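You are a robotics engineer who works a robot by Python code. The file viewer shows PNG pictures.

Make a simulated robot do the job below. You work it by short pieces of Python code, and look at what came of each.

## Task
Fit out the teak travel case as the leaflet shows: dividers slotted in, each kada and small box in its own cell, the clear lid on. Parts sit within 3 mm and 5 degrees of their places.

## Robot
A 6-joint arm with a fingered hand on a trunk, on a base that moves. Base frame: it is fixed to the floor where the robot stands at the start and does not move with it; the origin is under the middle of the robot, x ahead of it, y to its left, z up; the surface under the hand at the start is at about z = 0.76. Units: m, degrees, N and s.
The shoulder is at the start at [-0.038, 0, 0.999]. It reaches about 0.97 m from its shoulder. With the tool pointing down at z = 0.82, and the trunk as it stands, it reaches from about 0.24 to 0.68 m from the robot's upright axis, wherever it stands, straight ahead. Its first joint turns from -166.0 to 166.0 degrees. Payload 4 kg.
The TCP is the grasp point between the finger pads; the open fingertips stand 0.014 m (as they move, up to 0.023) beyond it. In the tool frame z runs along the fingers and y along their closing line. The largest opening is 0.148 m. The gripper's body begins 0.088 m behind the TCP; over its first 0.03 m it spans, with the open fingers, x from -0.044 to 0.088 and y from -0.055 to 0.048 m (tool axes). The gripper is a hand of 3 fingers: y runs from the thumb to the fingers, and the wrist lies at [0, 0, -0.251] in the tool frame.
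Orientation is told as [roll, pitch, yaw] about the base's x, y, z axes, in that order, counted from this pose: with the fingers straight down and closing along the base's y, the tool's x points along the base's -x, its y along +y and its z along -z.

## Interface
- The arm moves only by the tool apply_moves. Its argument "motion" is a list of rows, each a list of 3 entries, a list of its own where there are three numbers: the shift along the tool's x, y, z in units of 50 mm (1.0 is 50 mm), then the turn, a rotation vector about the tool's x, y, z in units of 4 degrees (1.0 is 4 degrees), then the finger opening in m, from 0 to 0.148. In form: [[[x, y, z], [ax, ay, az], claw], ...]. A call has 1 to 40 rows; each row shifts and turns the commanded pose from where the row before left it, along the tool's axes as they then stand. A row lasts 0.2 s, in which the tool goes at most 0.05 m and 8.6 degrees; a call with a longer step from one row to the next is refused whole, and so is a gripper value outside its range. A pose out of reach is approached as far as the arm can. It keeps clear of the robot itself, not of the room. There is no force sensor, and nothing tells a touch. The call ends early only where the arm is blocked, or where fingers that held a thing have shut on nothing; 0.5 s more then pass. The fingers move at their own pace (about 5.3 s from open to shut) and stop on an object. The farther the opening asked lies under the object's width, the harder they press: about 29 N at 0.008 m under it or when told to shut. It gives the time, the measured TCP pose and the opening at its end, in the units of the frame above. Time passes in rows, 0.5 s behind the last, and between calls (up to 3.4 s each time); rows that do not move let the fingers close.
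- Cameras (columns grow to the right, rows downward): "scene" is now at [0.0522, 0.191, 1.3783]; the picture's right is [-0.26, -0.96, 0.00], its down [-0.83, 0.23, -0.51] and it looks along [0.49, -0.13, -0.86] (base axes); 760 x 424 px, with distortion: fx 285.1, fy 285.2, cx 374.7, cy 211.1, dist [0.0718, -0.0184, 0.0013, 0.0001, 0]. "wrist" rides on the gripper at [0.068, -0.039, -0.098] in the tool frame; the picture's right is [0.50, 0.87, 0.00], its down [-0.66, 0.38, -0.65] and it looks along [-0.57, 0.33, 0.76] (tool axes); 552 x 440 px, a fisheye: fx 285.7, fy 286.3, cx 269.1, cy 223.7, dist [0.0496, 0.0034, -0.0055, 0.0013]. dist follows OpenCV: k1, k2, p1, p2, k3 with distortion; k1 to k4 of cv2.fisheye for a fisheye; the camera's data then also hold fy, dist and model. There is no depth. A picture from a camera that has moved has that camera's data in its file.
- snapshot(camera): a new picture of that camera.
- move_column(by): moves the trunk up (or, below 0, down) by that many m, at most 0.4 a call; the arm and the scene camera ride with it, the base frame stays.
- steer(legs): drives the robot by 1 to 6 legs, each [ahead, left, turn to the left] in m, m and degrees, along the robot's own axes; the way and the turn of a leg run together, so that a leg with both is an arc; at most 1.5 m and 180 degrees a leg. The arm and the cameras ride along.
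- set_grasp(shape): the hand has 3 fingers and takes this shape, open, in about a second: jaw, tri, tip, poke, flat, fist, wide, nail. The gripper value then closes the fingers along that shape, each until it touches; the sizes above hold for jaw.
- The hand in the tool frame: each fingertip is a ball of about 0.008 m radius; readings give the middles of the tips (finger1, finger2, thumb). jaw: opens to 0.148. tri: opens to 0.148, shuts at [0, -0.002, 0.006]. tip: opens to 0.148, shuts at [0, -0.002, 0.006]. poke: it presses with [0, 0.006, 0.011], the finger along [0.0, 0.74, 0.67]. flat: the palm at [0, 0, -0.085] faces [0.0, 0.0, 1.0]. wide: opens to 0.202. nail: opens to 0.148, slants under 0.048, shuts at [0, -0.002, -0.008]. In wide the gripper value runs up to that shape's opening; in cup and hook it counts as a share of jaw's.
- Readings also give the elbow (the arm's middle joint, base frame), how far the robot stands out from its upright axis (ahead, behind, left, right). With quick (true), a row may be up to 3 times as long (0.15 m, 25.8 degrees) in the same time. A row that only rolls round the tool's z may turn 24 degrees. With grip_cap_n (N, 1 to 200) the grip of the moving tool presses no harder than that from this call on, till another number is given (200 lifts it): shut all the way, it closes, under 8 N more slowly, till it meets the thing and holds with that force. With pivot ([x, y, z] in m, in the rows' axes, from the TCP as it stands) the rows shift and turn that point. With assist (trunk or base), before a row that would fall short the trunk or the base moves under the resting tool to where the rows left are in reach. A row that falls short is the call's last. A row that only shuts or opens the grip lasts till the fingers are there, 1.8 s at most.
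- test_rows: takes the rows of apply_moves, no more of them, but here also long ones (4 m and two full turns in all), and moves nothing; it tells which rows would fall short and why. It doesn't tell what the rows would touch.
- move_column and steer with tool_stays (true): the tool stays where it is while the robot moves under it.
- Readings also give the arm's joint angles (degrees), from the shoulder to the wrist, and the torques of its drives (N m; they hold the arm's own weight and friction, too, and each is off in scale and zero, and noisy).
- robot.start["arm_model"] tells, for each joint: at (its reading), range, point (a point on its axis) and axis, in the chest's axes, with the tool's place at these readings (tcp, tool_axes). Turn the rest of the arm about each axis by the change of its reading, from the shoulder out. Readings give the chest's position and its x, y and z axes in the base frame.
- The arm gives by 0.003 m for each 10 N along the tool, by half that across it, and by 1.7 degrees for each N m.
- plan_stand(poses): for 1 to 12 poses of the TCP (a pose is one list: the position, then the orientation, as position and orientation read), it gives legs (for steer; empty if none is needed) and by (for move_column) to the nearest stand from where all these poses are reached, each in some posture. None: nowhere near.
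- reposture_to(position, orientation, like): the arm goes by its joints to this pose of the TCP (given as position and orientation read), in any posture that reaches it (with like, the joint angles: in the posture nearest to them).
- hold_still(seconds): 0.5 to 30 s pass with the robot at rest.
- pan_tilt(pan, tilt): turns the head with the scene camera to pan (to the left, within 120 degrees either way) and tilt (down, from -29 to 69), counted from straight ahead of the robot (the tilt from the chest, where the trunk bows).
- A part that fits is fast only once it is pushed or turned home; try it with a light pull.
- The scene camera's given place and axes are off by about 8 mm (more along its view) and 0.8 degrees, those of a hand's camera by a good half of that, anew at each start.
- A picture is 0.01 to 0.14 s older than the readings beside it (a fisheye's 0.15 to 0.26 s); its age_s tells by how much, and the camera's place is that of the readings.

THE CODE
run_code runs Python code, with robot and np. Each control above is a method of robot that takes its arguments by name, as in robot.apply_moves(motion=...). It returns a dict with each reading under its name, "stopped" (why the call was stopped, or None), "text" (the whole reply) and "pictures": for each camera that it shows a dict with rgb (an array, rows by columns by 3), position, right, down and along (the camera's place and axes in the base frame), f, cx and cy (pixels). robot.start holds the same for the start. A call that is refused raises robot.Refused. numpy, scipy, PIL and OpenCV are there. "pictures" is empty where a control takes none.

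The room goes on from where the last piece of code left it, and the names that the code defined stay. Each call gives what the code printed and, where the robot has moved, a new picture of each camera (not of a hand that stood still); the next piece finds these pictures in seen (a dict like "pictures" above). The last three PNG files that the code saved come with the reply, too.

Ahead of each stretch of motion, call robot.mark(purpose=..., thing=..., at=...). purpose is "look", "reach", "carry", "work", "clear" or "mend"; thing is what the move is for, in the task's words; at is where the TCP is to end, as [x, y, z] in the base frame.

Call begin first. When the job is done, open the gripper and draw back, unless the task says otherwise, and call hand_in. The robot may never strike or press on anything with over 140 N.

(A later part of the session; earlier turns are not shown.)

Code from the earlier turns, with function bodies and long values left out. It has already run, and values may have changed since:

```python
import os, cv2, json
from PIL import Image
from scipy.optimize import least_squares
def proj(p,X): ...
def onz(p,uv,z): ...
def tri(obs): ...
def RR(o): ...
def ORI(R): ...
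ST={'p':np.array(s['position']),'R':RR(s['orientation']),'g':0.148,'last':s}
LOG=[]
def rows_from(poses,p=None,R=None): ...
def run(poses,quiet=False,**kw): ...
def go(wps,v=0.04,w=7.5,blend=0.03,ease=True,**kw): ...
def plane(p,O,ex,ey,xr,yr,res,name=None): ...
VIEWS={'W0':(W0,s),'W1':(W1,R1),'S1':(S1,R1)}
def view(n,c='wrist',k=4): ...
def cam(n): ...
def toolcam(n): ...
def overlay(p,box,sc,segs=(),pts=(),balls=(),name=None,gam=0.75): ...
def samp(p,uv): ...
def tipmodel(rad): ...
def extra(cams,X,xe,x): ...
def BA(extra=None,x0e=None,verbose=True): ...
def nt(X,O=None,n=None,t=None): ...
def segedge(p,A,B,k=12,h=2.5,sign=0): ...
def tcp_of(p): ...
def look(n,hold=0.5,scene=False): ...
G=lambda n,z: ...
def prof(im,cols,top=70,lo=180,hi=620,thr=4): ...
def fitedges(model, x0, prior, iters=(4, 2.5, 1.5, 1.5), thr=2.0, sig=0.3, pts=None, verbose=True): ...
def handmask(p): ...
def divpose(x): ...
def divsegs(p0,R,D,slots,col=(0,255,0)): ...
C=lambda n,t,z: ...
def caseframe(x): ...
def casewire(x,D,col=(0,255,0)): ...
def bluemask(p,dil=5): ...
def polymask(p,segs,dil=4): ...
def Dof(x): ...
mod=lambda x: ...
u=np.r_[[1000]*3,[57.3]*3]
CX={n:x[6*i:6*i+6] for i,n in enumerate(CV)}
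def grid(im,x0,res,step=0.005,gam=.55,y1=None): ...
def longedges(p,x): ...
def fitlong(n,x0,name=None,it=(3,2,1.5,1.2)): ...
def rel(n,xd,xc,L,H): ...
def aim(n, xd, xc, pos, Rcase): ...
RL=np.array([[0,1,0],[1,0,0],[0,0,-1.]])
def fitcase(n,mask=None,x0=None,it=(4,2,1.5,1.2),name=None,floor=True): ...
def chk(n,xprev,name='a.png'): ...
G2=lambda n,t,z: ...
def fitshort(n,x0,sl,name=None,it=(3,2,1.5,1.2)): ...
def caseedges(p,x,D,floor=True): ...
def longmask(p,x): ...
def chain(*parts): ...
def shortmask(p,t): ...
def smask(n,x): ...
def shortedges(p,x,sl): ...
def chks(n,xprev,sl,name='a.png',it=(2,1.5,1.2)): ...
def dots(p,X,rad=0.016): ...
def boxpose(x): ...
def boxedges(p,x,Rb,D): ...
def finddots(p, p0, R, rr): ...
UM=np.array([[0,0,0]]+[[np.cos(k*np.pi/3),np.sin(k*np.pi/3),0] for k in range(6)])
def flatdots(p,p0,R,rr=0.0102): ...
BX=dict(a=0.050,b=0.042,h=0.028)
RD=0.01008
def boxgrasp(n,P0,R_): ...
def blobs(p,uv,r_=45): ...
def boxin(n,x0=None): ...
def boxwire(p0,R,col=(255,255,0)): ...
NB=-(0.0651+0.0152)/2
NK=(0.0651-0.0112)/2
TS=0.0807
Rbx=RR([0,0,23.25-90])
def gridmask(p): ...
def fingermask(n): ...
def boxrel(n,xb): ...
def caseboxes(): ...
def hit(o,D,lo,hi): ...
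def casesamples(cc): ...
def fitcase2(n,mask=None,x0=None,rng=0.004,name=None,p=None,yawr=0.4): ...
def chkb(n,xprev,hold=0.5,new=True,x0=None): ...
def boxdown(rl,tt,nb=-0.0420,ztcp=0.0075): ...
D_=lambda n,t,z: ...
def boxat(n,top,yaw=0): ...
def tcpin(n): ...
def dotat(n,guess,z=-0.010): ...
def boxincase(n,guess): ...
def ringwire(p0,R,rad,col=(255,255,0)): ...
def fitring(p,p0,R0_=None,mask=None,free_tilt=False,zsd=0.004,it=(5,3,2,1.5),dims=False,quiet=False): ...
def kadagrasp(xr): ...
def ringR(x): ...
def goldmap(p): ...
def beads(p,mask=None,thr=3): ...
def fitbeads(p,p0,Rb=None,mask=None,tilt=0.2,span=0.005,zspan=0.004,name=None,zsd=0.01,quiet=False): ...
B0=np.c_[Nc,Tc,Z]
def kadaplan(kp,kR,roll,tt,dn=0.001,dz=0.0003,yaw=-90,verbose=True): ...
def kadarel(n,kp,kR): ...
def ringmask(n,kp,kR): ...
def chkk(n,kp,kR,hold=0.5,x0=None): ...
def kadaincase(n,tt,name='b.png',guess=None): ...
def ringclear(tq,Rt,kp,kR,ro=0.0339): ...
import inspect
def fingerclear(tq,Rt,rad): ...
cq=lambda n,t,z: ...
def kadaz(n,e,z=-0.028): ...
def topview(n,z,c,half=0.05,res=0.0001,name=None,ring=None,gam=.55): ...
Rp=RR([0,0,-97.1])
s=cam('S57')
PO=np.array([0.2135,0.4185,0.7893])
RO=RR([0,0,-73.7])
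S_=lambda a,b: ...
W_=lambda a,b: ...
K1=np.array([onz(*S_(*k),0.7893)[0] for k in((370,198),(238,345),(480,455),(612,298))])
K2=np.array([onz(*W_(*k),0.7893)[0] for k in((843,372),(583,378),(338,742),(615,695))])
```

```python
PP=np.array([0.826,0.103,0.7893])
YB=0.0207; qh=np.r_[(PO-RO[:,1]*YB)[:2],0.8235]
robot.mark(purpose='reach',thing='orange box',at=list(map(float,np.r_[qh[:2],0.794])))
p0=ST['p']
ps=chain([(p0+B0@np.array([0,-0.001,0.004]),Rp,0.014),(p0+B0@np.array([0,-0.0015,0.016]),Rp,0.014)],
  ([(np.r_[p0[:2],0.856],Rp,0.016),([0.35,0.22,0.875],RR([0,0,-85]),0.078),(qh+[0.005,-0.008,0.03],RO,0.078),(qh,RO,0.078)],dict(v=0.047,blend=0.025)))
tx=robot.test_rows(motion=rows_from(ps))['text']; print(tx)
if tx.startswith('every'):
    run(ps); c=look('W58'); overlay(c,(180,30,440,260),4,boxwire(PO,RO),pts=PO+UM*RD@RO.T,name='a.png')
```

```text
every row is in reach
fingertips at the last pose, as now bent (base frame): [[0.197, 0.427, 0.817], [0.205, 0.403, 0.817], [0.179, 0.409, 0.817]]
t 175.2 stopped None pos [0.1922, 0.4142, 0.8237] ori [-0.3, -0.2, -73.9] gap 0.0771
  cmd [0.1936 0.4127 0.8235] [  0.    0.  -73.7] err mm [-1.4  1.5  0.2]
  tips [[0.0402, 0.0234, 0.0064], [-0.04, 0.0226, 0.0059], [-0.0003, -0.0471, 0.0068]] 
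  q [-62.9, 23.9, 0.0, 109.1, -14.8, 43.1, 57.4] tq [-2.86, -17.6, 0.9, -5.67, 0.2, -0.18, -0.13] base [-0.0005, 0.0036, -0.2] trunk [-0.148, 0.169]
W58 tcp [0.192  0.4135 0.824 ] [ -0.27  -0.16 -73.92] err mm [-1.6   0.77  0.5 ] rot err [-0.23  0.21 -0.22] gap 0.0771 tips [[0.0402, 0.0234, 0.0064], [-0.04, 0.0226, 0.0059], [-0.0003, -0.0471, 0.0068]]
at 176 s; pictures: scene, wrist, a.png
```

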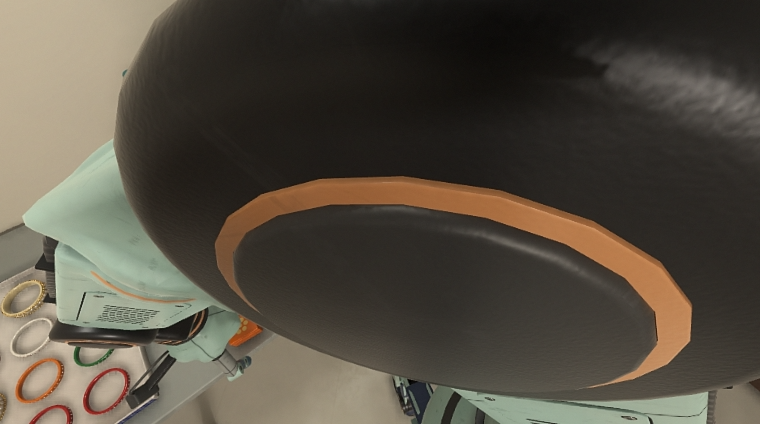

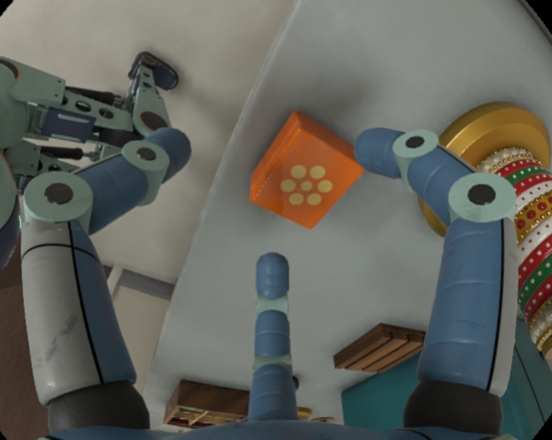

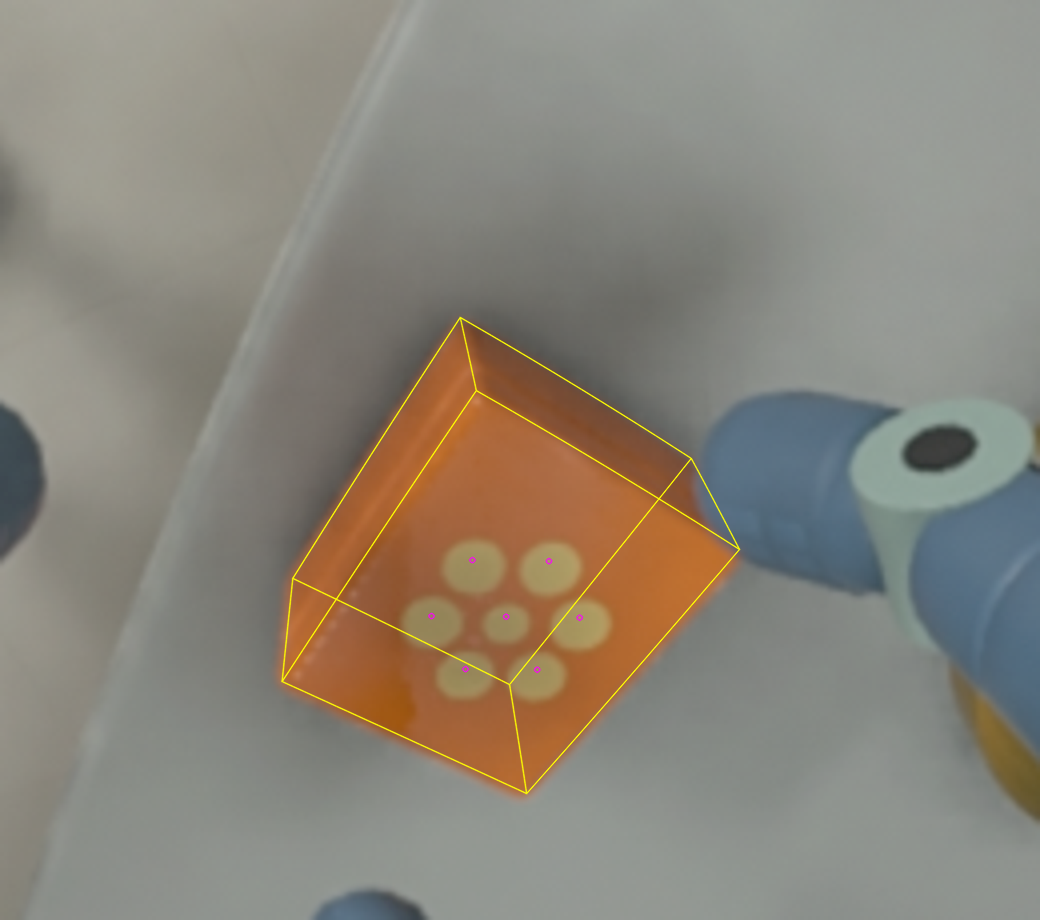

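```python
xb=boxin('W58',[0,0.021,0.035,0,0,0])
q_,Rt_=tcp_of(VIEWS['W58'][0]); P0=q_+Rt_@xb[:3]; print(P0)
g,Rg=boxgrasp('W58',P0,RO); g=g-Rg[:,1]*(YB-0.0187); print(g,ORI(Rg),g-ST['p'])
for n in ['W25','W26','W27','W28','W29','W30','W31','W32']:
    print(n,VIEWS[n][1]['time_s'],VIEWS[n][1]['finger_gap'],end=' ')
    try: boxin(n,[0,0.017,0.004,0,0,0])
    except Exception as ex: print('x')
```

```text
box in hand [-1.51 22.53 33.67  0.23  0.49  0.53] [0.21 0.2  0.43 0.41 0.43 0.19] 7 cost 0.9
[0.214  0.4181 0.7902]
box [0.2142 0.418  0.7898] [  0.       0.     -74.4128] 0.010044313084320668 7 0.06298764542908072
[0.1959 0.4116 0.7932] [  0.       0.     -74.1904] [ 0.0023 -0.0011 -0.0303]
W25 78.9 0.0539 box in hand [-0.36 14.92  5.21  0.41  0.88 -0.26] [0.18 0.15 0.3  0.33 0.33 0.16] 7 cost 1.5
W26 82.3 0.0541 box in hand [-0.37 14.86  4.98  0.71  1.03 -0.31] [0.17 0.14 0.27 0.31 0.31 0.15] 7 cost 1.1
W27 85.4 0.0628 box in hand [-0.46 17.62  3.69  0.01  1.04 -0.18] [0.21 0.18 0.33 0.34 0.33 0.18] 7 cost 2.0
W28 86.5 0.0641 box in hand [-0.53 17.57  4.55 -0.91  0.65 -0.1 ] [0.17 0.15 0.27 0.32 0.32 0.16] 7 cost 1.2
W29 87.1 0.0651 box in hand [-0.71 17.78  5.01 -1.83  0.84 -0.36] [0.18 0.16 0.29 0.33 0.33 0.17] 7 cost 1.6
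W30 88.5 0.0671 box in hand [-0.13 20.54 18.99  0.21  0.23 -0.06] [0.2  0.19 0.38 0.38 0.37 0.18] 7 cost 1.3
W31 93.0 0.0161 blobs 3
x
W32 95.0 0.0159 blobs 1
x
at 176 s; pictures: none, as the robot has not moved
```

```python
g=g-Rg[:,1]*0.0003+[0,0,0.0002]
run(chain(([(g,Rg,0.074)],dict(v=0.011)),[(g,Rg,0.074),(g,Rg,0.053)]),grip_cap_n=12)
look('W59',0.5); xb=boxin('W59',[0,0.017,0.0045,0,0,0])
```

```text
t 178.4 stopped None pos [0.1949, 0.4122, 0.7942] ori [-0.3, -0.1, -73.9] gap 0.0516
  cmd [0.1956 0.4115 0.7934] [  0.       0.     -74.1904] err mm [-0.7  0.7  0.8]
  tips [[0.0328, 0.0169, 0.0067], [-0.0332, 0.0157, 0.0055], [-0.0001, -0.0334, 0.0065]] 
  q [-61.9, 26.9, 0.0, 109.8, -15.8, 39.2, 57.8] tq [-3.5, -16.76, 0.7, -5.31, 0.01, -0.11, -0.09] base [-0.0005, 0.0036, -0.2] trunk [-0.148, 0.169]
W59 tcp [0.196  0.4131 0.7946] [ -0.1   -0.12 -74.3 ] err mm [0.41 1.6  1.2 ] rot err [-0.14  0.07 -0.11] gap 0.0543 tips [[0.0316, 0.0194, 0.0074], [-0.032, 0.0187, 0.0061], [0.0001, -0.0345, 0.0058]]
box in hand [-0.48 19.49  4.82  0.14  0.26  0.28] [0.19 0.17 0.3  0.34 0.32 0.19] 7 cost 1.6
at 179 s; pictures: scene, wrist
```

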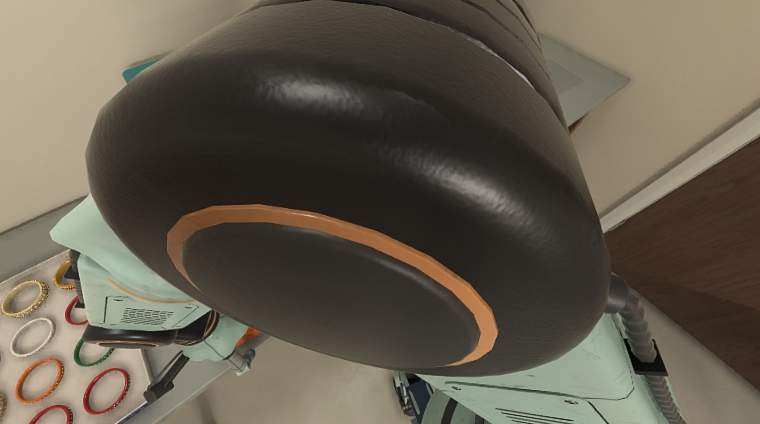

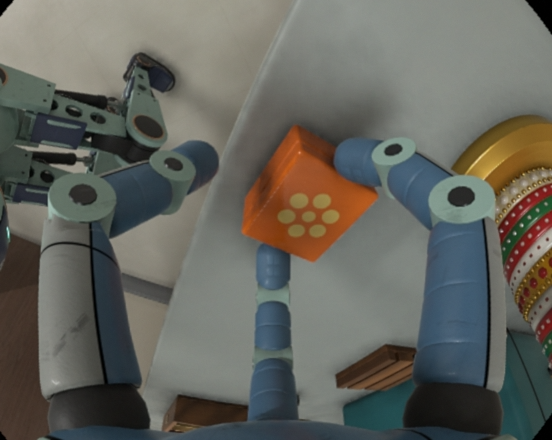

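```python
OFF=np.array([0.0005,0.0,0.0008]); Rb2=RR([0,0,-67.1+0.3])
qc=cq(NB-0.002-0.019,0.0005,0.038)
robot.mark(purpose='carry',thing='orange box',at=list(map(float,cq(NB-0.021,0,0.009))))
g=ST['p']
ps=chain([(g+[0,0,0.004],Rg,0.053)],([(g+[0,0,0.045],Rg,0.053),([0.335,0.19,0.868],RR([0,0,-70]),0.053),(qc+[0,0,0.02],Rb2,0.053),(qc,Rb2,0.053)],dict(v=0.036,blend=0.025)))
run(ps)
xb,rl=chkb('W60',xb,hold=0.7,x0=np.r_[-.0013,0.0005,.001,0,0,np.radians(-.5)])
```

```text
t 183.7 stopped None pos [0.4557, -0.1101, 0.8465] ori [0.0, 0.1, -66.8] gap 0.0535
  cmd [ 0.4575 -0.1102  0.8452] [  0.    0.  -66.8] err mm [-1.8  0.1  1.3]
  tips [[0.0313, 0.0174, 0.0066], [-0.0306, 0.0171, 0.0065], [0.0001, -0.0345, 0.0058]] 
  q [13.3, 19.8, 0.0, 101.3, 3.5, 48.0, -38.5] tq [0.25, -18.07, 1.02, -6.59, 0.02, -0.16, -0.06] base [-0.0005, 0.0036, -0.2] trunk [-0.148, 0.169]
W60 tcp [ 0.4568 -0.1086  0.8464] [ -0.02   0.04 -67.03] err mm [-0.78  1.54  1.28] rot err [ 0.03  0.04 -0.23] gap 0.0537 tips [[0.0313, 0.0174, 0.0066], [-0.0306, 0.0171, 0.0065], [0.0001, -0.0345, 0.0058]]
box in hand [-0.6  17.88  4.62  0.69  0.99 -0.16] [0.18 0.16 0.29 0.3  0.31 0.16] 7 cost 1.4
case W60 [-1.23  1.26 -0.02 -0.16 -0.06 -0.55] [0.05 0.04 0.06 0.03 0.06 0.03] pts 249 med res 0.21
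box top centre [-42.61  -0.26  33.91] mid [-42.8    0.03  19.92] turn [1.19 0.78 0.32] tcp [-60.49   0.27  38.56]
at 184 s; pictures: scene, wrist, a.png
```

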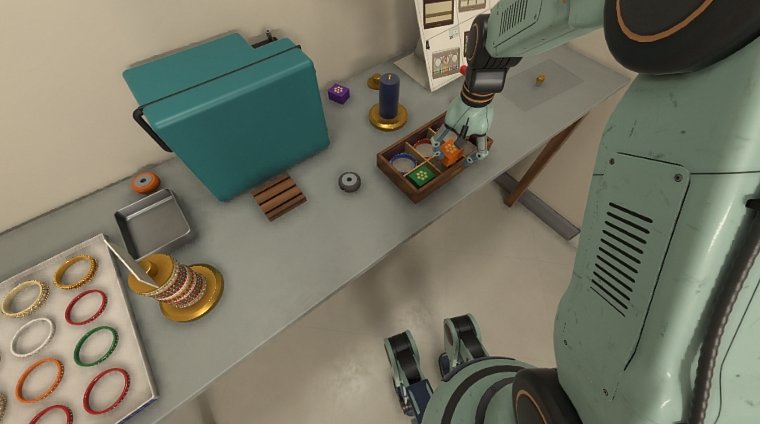

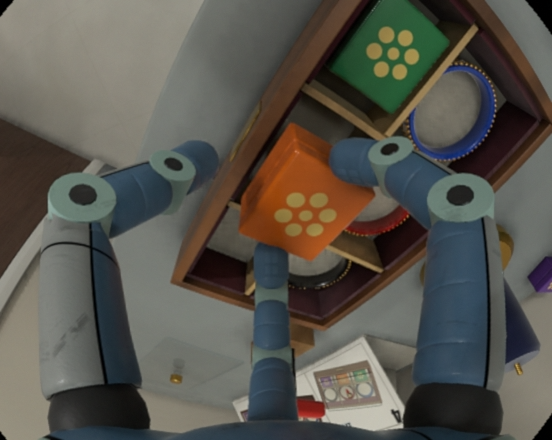

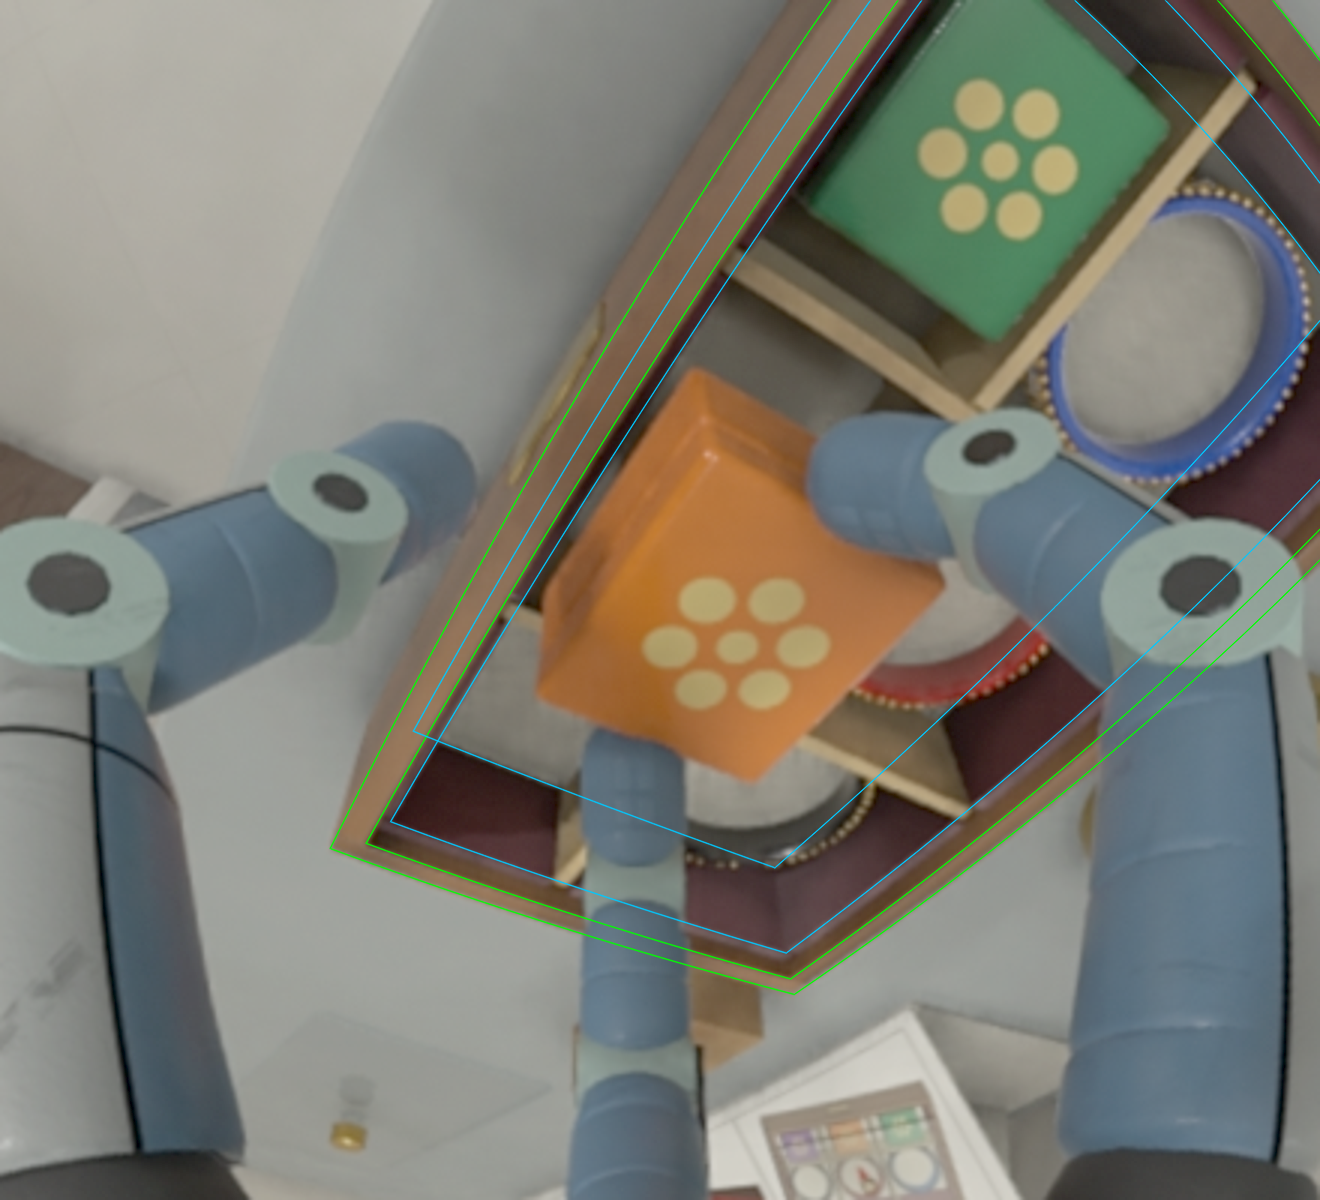

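```python
boxincase('W60',(-0.0387,0.0799,-0.010)); eb=kadaincase('W60',TS,name=None); print((kadaz('W60',eb)-[NK,TS,0])*1000)
q,R=boxdown(rl,0.0,nb=NB-0.0025,ztcp=0.0092); print(q-ST['p'])
go([(q,R,0.053)],v=0.007)
xb,rl=chkb('W61',xb,x0=CX['W60']*[1,1,1,0,0,1]); print(fingerclear(rl[2],RR([0,0,-90]),0.0428))
```

```text
W60 box at [-38.04  79.76 -10.  ] by scale [-37.94  79.79 -10.24] yaw -0.17 dots 7
beads [507.73  -1.17 780.25] [ 0.45 -1.25] sd [0.21 0.14 0.3 ] [0.26 0.23] n 39 score 32.5
kada at [ 28.08  79.75 -27.5 ] off [ 1.13 -0.95]
[  1.5255  -0.8889 -28.    ]
[ 0.0002  0.     -0.0294]
t 186.1 stopped None pos [0.4601, -0.1113, 0.8204] ori [0.5, -0.1, -67.0] gap 0.0547
  cmd [ 0.4577 -0.1101  0.8158] [  0.    0.  -66.8] err mm [ 2.4 -1.2  4.6]
  tips [[0.0309, 0.0201, 0.0061], [-0.0306, 0.0208, 0.0059], [0.0001, -0.0345, 0.0058]] 
  q [13.1, 22.3, 0.0, 102.1, 3.9, 44.3, -38.7] tq [3.19, -13.43, 0.9, -1.96, -0.84, 1.34, -0.14] base [-0.0005, 0.0036, -0.2] trunk [-0.148, 0.169]
W61 tcp [ 0.4612 -0.1079  0.8208] [  0.51  -0.11 -66.87] err mm [3.54 2.22 4.98] rot err [ 0.1  -0.51 -0.07] gap 0.0544 tips [[0.0313, 0.018, 0.006], [-0.03, 0.0189, 0.0059], [0.0001, -0.0345, 0.0058]]
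blobs 6
Traceback (most recent call last):
  File "code100", line 4, in <module>
    xb,rl=chkb('W61',xb,x0=CX['W60']*[1,1,1,0,0,1]); print(fingerclear(rl[2],RR([0,0,-90]),0.0428))
          ~~~~^^^^^^^^^^^^^^^^^^^^^^^^^^^^^^^^^^^^^
  File "code50", line 54, in chkb
    c=look(n,hold) if new else cam(n); xb=boxin(n,xprev)
                                          ~~~~~^^^^^^^^^
  File "code47", line 14, in boxin
    o=least_squares(lambda x:np.r_[(proj(p,x[:3]+M@boxpose(x)[1].T)-uv).ravel()/.1,x[3:5]/.03],x,x_scale=1e-3,loss='soft_l1'); x=o.x
  File "code47", line 14, in <lambda>
    o=least_squares(lambda x:np.r_[(proj(p,x[:3]+M@boxpose(x)[1].T)-uv).ravel()/.1,x[3:5]/.03],x,x_scale=1e-3,loss='soft_l1'); x=o.x
                                    ~~~~~~~~~~~~~~~~~~~~~~~~~~~~~~~^~~
ValueError: operands could not be broadcast together with shapes (0,2) (0,)
at 187 s; pictures: scene, wrist
```

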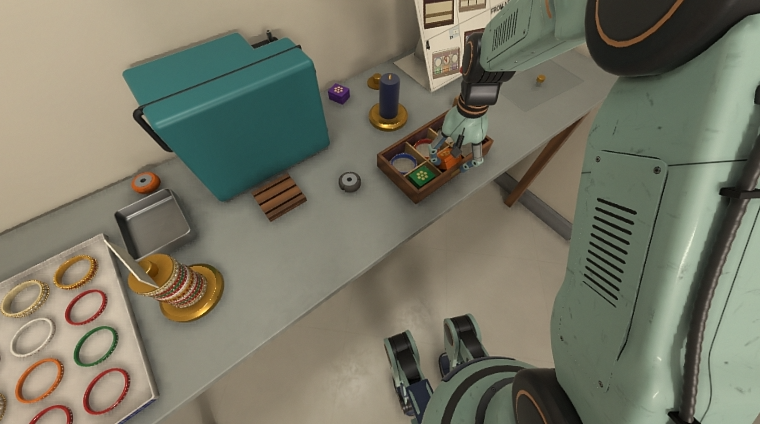

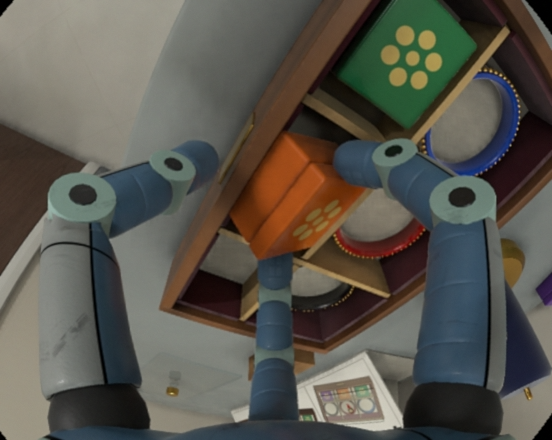

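```python
p=toolcam('W61')
overlay(p,(210,105,400,285),6,name='a.png')
print(blobs(p,np.array([317,220]),45))
fitcase2('W61',fingermask('W61')|cv2.fillPoly(np.zeros((440,552),np.uint8),[np.array([[228,215],[282,128],[345,145],[370,195],[325,245],[255,262]])],1).astype(bool),x0=CX['W60']*[1,1,1,0,0,1],name='b.png'); print(tcpin('W61'))
```

```text
[[330.8103 205.8103]
 [334.1087 212.1087]
 [313.3205 214.4231]
 [321.75   225.6   ]
 [299.9815 229.5741]
 [305.3095 234.1667]]
case W61 [ 0.25  0.96  1.15 -0.17 -0.08 -0.31] [0.06 0.06 0.08 0.04 0.06 0.04] pts 196 med res 0.22
[-0.0576 -0.0002  0.0118]
at 187 s; pictures: a.png, b.png
```

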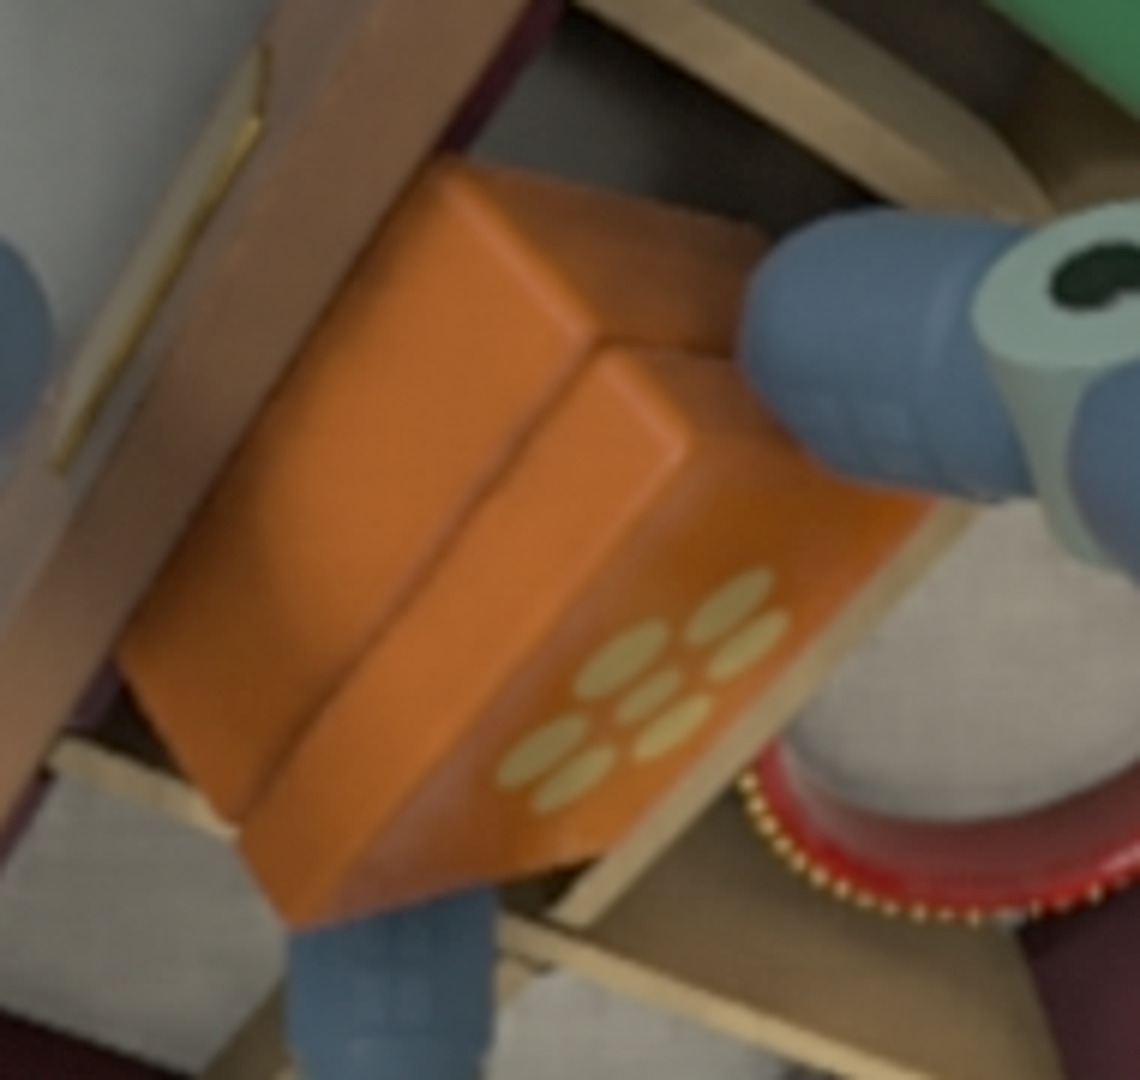

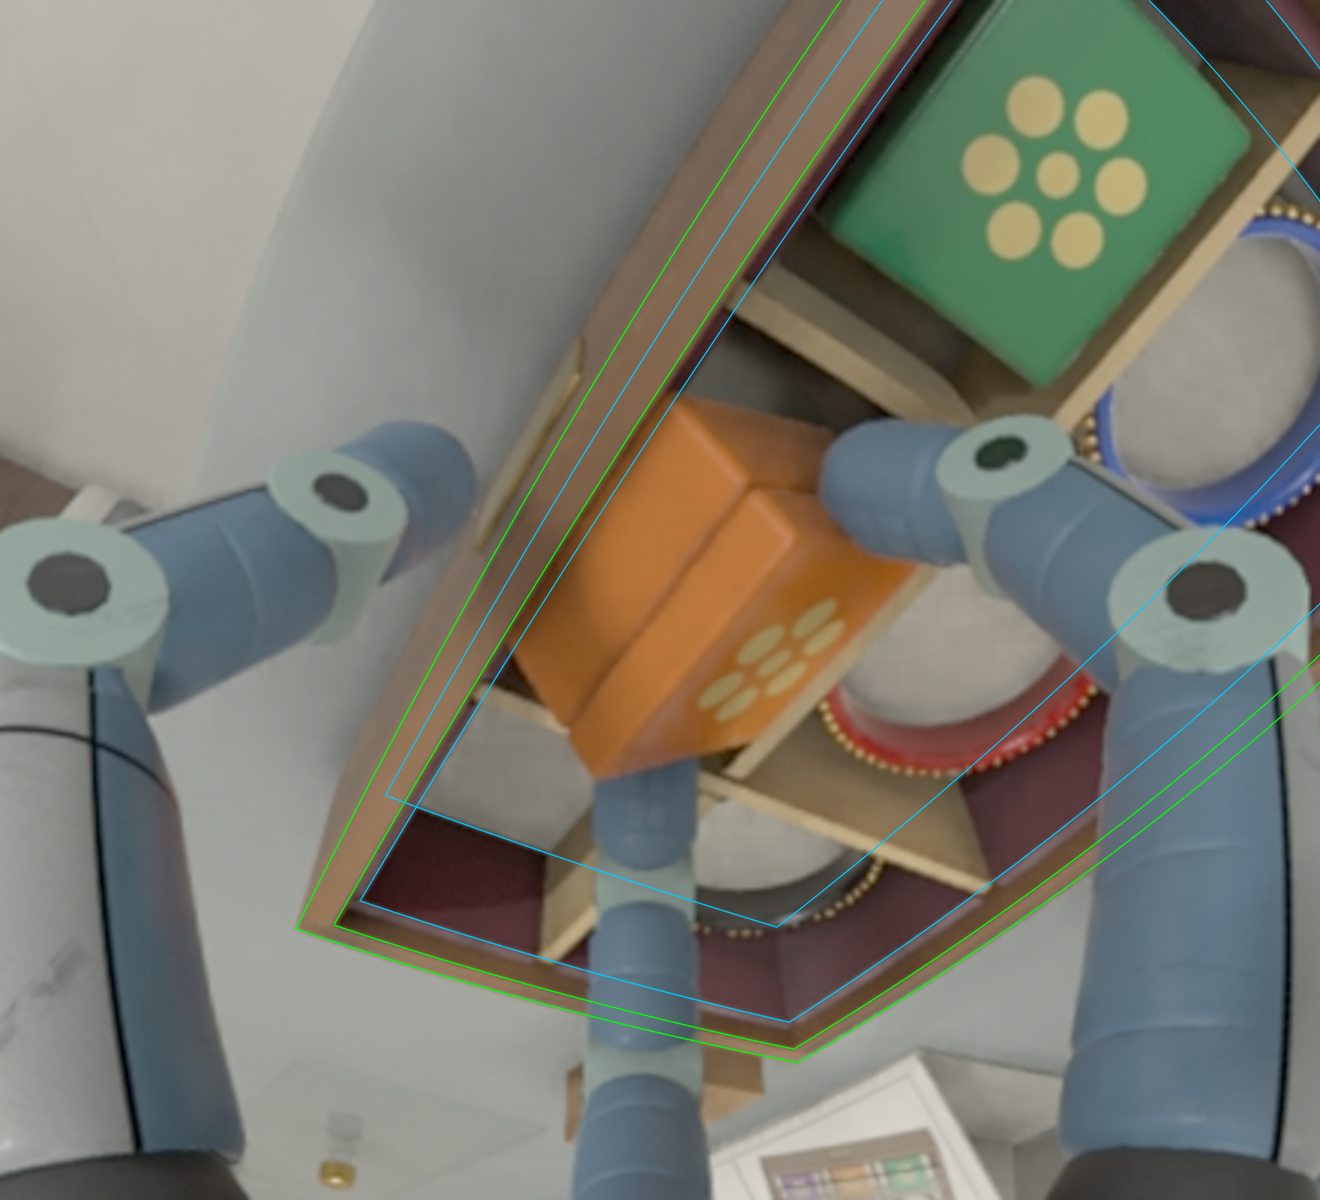

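```python
px=lambda a,b:np.array([210+(a+.5)/6-.5,105+(b+.5)/6-.5])
dots_={0:(648,698),1:(729,607),2:(748,645),3:(671,727),4:(574,779),5:(542,752),6:(621,660)}
cor={(1,-1,0):(690,445),(-1,-1,0):(288,930),(1,-1,1):(436,148),(-1,-1,1):(108,655)}
def res(x):
    P0,Rr=boxpose(x); r=[(proj(p,P0+Rr@UM[i]*RD)[0]-px(*v))/.15 for i,v in dots_.items()]
    r+=[(proj(p,P0+Rr@np.array([k[0]*(x[6]/2-k[2]*.0007),k[1]*(x[7]/2-k[2]*.0007),.0003+k[2]*x[8]]))[0]-px(*v))/.6 for k,v in cor.items()]
    return np.r_[np.concatenate(r),(x[6:]-[.051,.043,.030])/.002]
o=least_squares(res,np.r_[0,.021,.004,.7,0,0,.051,.043,.03],x_scale=1e-3); x=o.x; print((x[:6]*u).round(2),(x[6:]*1000).round(2),o.cost)
top,M,tq=boxrel('W61',x[:6])
for k in((-1,0),(-1,1),(1,0),(1,1)): print(k,((top+M@np.array([0,k[0]*x[7]/2,.0003+k[1]*x[8]]))*1000).round(1))
# true size from the straight view W60
p60=toolcam('W60'); P0,Rr=boxpose(xb)
im=plane(p60,P0,Rr[:,0],Rr[:,1],(-.035,.035),(-.035,.035),0.0001); im=(255*(im/255.)**.6).astype(np.uint8); cv2.rectangle(im,(100,140),(600,560),(255,255,0),1)
O,B=caseframe(CX['W60']); im2=plane(cam('W60'),O+B@np.array([-0.03804,0.07976,-0.010]),B[:,1],B[:,0],(-.035,.035),(-.035,.035),0.0001); im2=(255*(im2/255.)**.6).astype(np.uint8); cv2.rectangle(im2,(100,140),(600,560),(255,255,0),1)
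Image.fromarray(np.hstack([im,im2])).save('a.png')
```

```text
[-0.24 24.57  4.49 37.2   0.46  0.04] [51.37 43.22 29.23] 16.598104324835102
box top centre [-33.    -0.41   7.45] mid [-41.38  -0.3   -3.77] turn [ 0.5  36.77  0.06] tcp [-57.61  -0.2   11.76]
(-1, 0) [-50.5  -0.5  20.1]
(-1, 1) [-68.   -0.3  -3.3]
(1, 0) [-15.9  -0.3  -5.7]
(1, 1) [-33.4  -0.1 -29.1]
at 187 s; pictures: a.png
```

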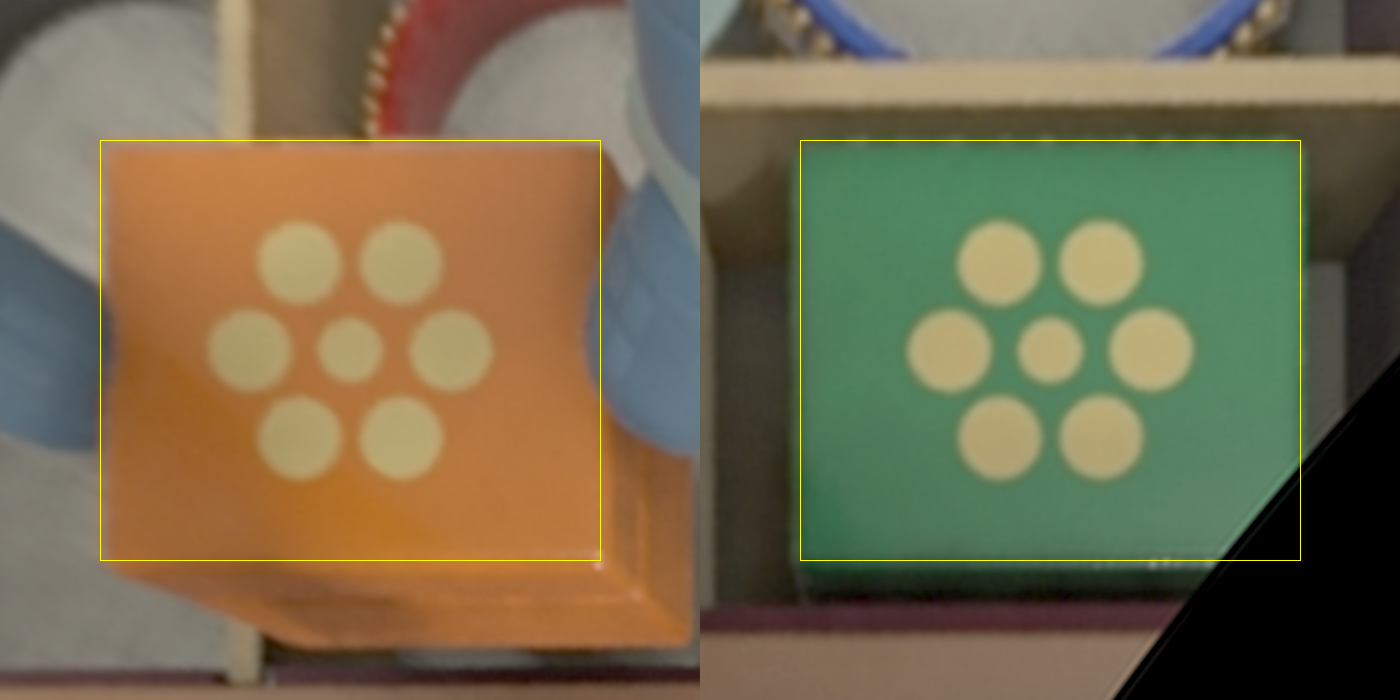

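```python
BX.update(a=0.051,b=0.043,h=0.0295)
boxincase('W61',(-0.038,0.0798,-0.010))
pc0=ST['p'].copy(); tc0=np.array([-0.0603,0.0002,0.0092])   # unloaded TCP (case frame) for the present command
cmdq=lambda n,z,t=0.0002: pc0+B0@(np.array([n,t,z])-tc0)
def arc(th,ez,e=(-0.0185,-0.0255)):
    a=np.radians(th); er=np.array([e[0]*np.cos(a)+e[1]*np.sin(a),-e[0]*np.sin(a)+e[1]*np.cos(a)]); P=np.array([-0.0693,ez])-er
    return P+[-0.0176,0.0062]
W=[np.array([-0.0562,0.0122]),arc(33,-0.0031),arc(28,-0.0029),arc(23,-0.0027),arc(19,-0.0026)]
print(np.array(W)*1000)
robot.mark(purpose='mend',thing='orange box',at=list(map(float,cmdq(*arc(0,-0.002)))))
R=ST['R']; run([(cmdq(*w),R,0.053) for w in W])
look('W62'); p=toolcam('W62'); overlay(p,(210,105,400,285),6,name='b.png')
```

```text
W61 box at [-37.94  79.63 -10.  ] by scale [-37.73  79.69 -10.43] yaw -0.25 dots 7
[[-56.2     12.2   ]
 [-57.4963  14.4103]
 [-58.5939  17.1299]
 [-59.907   19.7443]
 [-61.1059  21.6877]]
t 188.2 stopped None pos [0.4579, -0.1092, 0.831] ori [0.3, -0.1, -67.0] gap 0.0526
  cmd [ 0.4569 -0.1105  0.8283] [  0.    0.  -66.8] err mm [1.  1.3 2.7]
  tips [[0.0314, 0.0173, 0.0067], [-0.0309, 0.0161, 0.0063], [0.0001, -0.0345, 0.0058]] 
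  q [13.3, 21.2, 0.0, 102.0, 3.9, 45.5, -38.8] tq [1.87, -16.4, 0.61, -3.58, -0.49, 1.09, -0.11] base [-0.0005, 0.0036, -0.2] trunk [-0.148, 0.169]
W62 tcp [ 0.4585 -0.1093  0.8287] [  0.22   0.07 -66.98] err mm [1.52 1.19 0.39] rot err [ 0.15 -0.18 -0.18] gap 0.0526 tips [[0.0314, 0.0173, 0.0067], [-0.031, 0.0169, 0.006], [0.0001, -0.0345, 0.0058]]
at 189 s; pictures: scene, wrist, b.png
```

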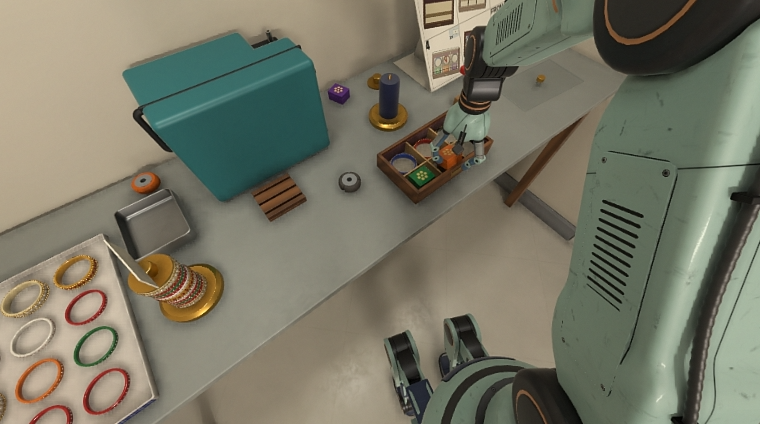

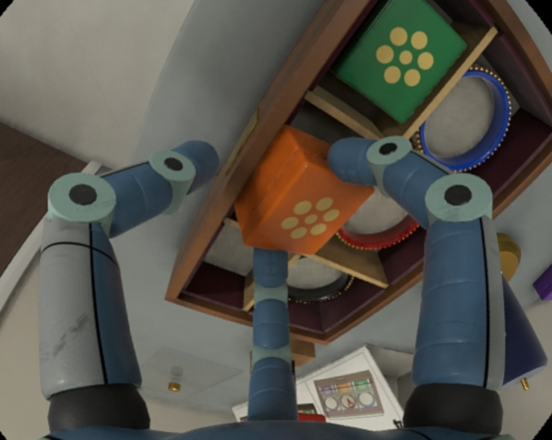

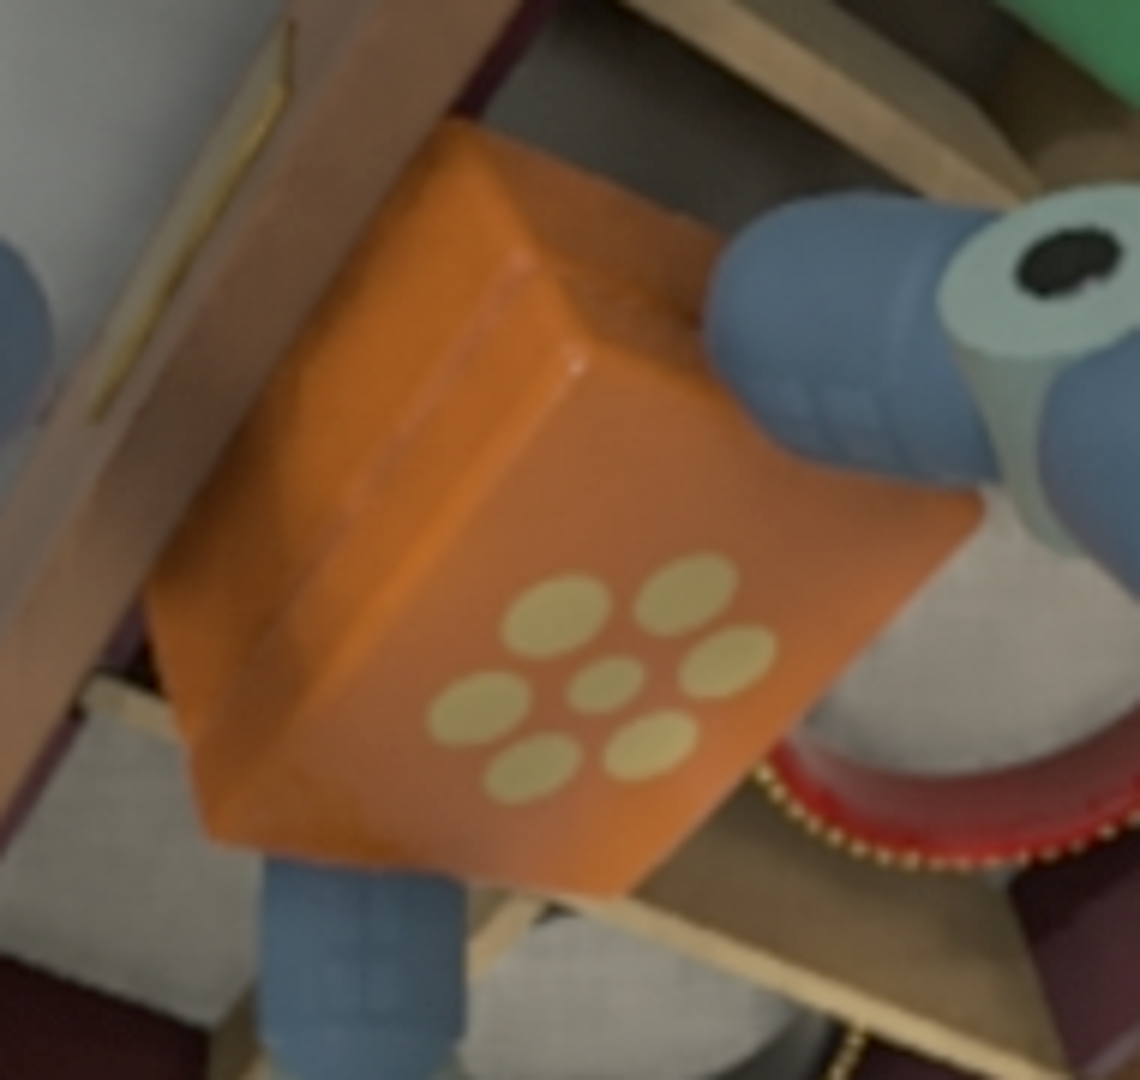

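```python
def boxin2(n,x0,tsd=0.3):
    p=toolcam(n); x=np.array(x0,float); t0=x[3:5].copy()
    B=blobs(p,proj(p,x[:3])[0]); pr=proj(p,x[:3]+UM*RD@boxpose(x)[1].T)
    if len(B)==7:
        pr+=B.mean(0)-pr.mean(0); uv=np.array([B[np.linalg.norm(B-k,axis=1).argmin()] for k in pr])
        x=least_squares(lambda x:np.r_[(proj(p,x[:3]+UM*RD@boxpose(x)[1].T)-uv).ravel()/.3,(x[3:5]-t0)/tsd],x,x_scale=1e-3).x
    else: print('blobs',len(B))
    for _ in range(3):
        D=finddots(p,*boxpose(x),RD); uv=np.array([d[1] for d in D]); M=UM[[d[0] for d in D]]*RD
        o=least_squares(lambda x:np.r_[(proj(p,x[:3]+M@boxpose(x)[1].T)-uv).ravel()/.1,(x[3:5]-t0)/tsd],x,x_scale=1e-3,loss='soft_l1'); x=o.x
    print('box in hand',(x*u).round(2),(np.sqrt(np.diag(np.linalg.pinv(o.jac.T@o.jac)))*u).round(2),len(D),'cost %.1f'%o.cost); return x
XC0=np.r_[-.001,0.0008,.0007,0,0,np.radians(-.5)]
def boxstate(n,x0,tsd=0.3):
    xb=boxin2(n,x0,tsd); fitcase2(n,fingermask(n)|polymask(toolcam(n),boxwire(*boxpose(xb))),x0=XC0,name='a.png'); rl=boxrel(n,xb); top,M,tq=rl
    for k,nm in(((-1,1),'near bottom'),((1,1),'far bottom'),((-1,0),'near top'),((1,0),'far top')): print('  ',nm,((top+M@np.array([0,k[0]*BX['b']/2,.0003+k[1]*BX['h']]))*1000).round(1))
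    P0,Rr=boxpose(xb); print('   finger line in box',(Rr.T@(np.array([0,.0176,.0062])-P0)*1000).round(1)); return xb,rl
xb,rl=boxstate('W62',[0,.02,.002,.33,0,0])
overlay(p,(210,105,400,285),6,boxwire(*boxpose(xb)),name='b.png')
```

```text
blobs 8
box in hand [-0.97 21.1   4.5  17.09  0.71 -0.04] [0.21 0.2  0.33 0.27 0.27 0.18] 7 cost 2.4
case W62 [-0.94  0.52 -1.05 -0.09 -0.   -0.4 ] [0.06 0.05 0.08 0.04 0.06 0.03] pts 185 med res 0.20
box top centre [-38.39  -0.95  17.34] mid [-42.45  -0.75   3.95] turn [ 0.85 16.87  0.13] tcp [-59.5   -0.01  21.77]
   near bottom [-67.6  -0.6  -4.9]
   far bottom [-26.5  -0.4 -17.4]
   near top [-59.1  -1.   23.3]
   far top [-17.9  -0.9  10.8]
   finger line in box [ 0.9 -2.8  2.7]
at 189 s; pictures: a.png, b.png
```

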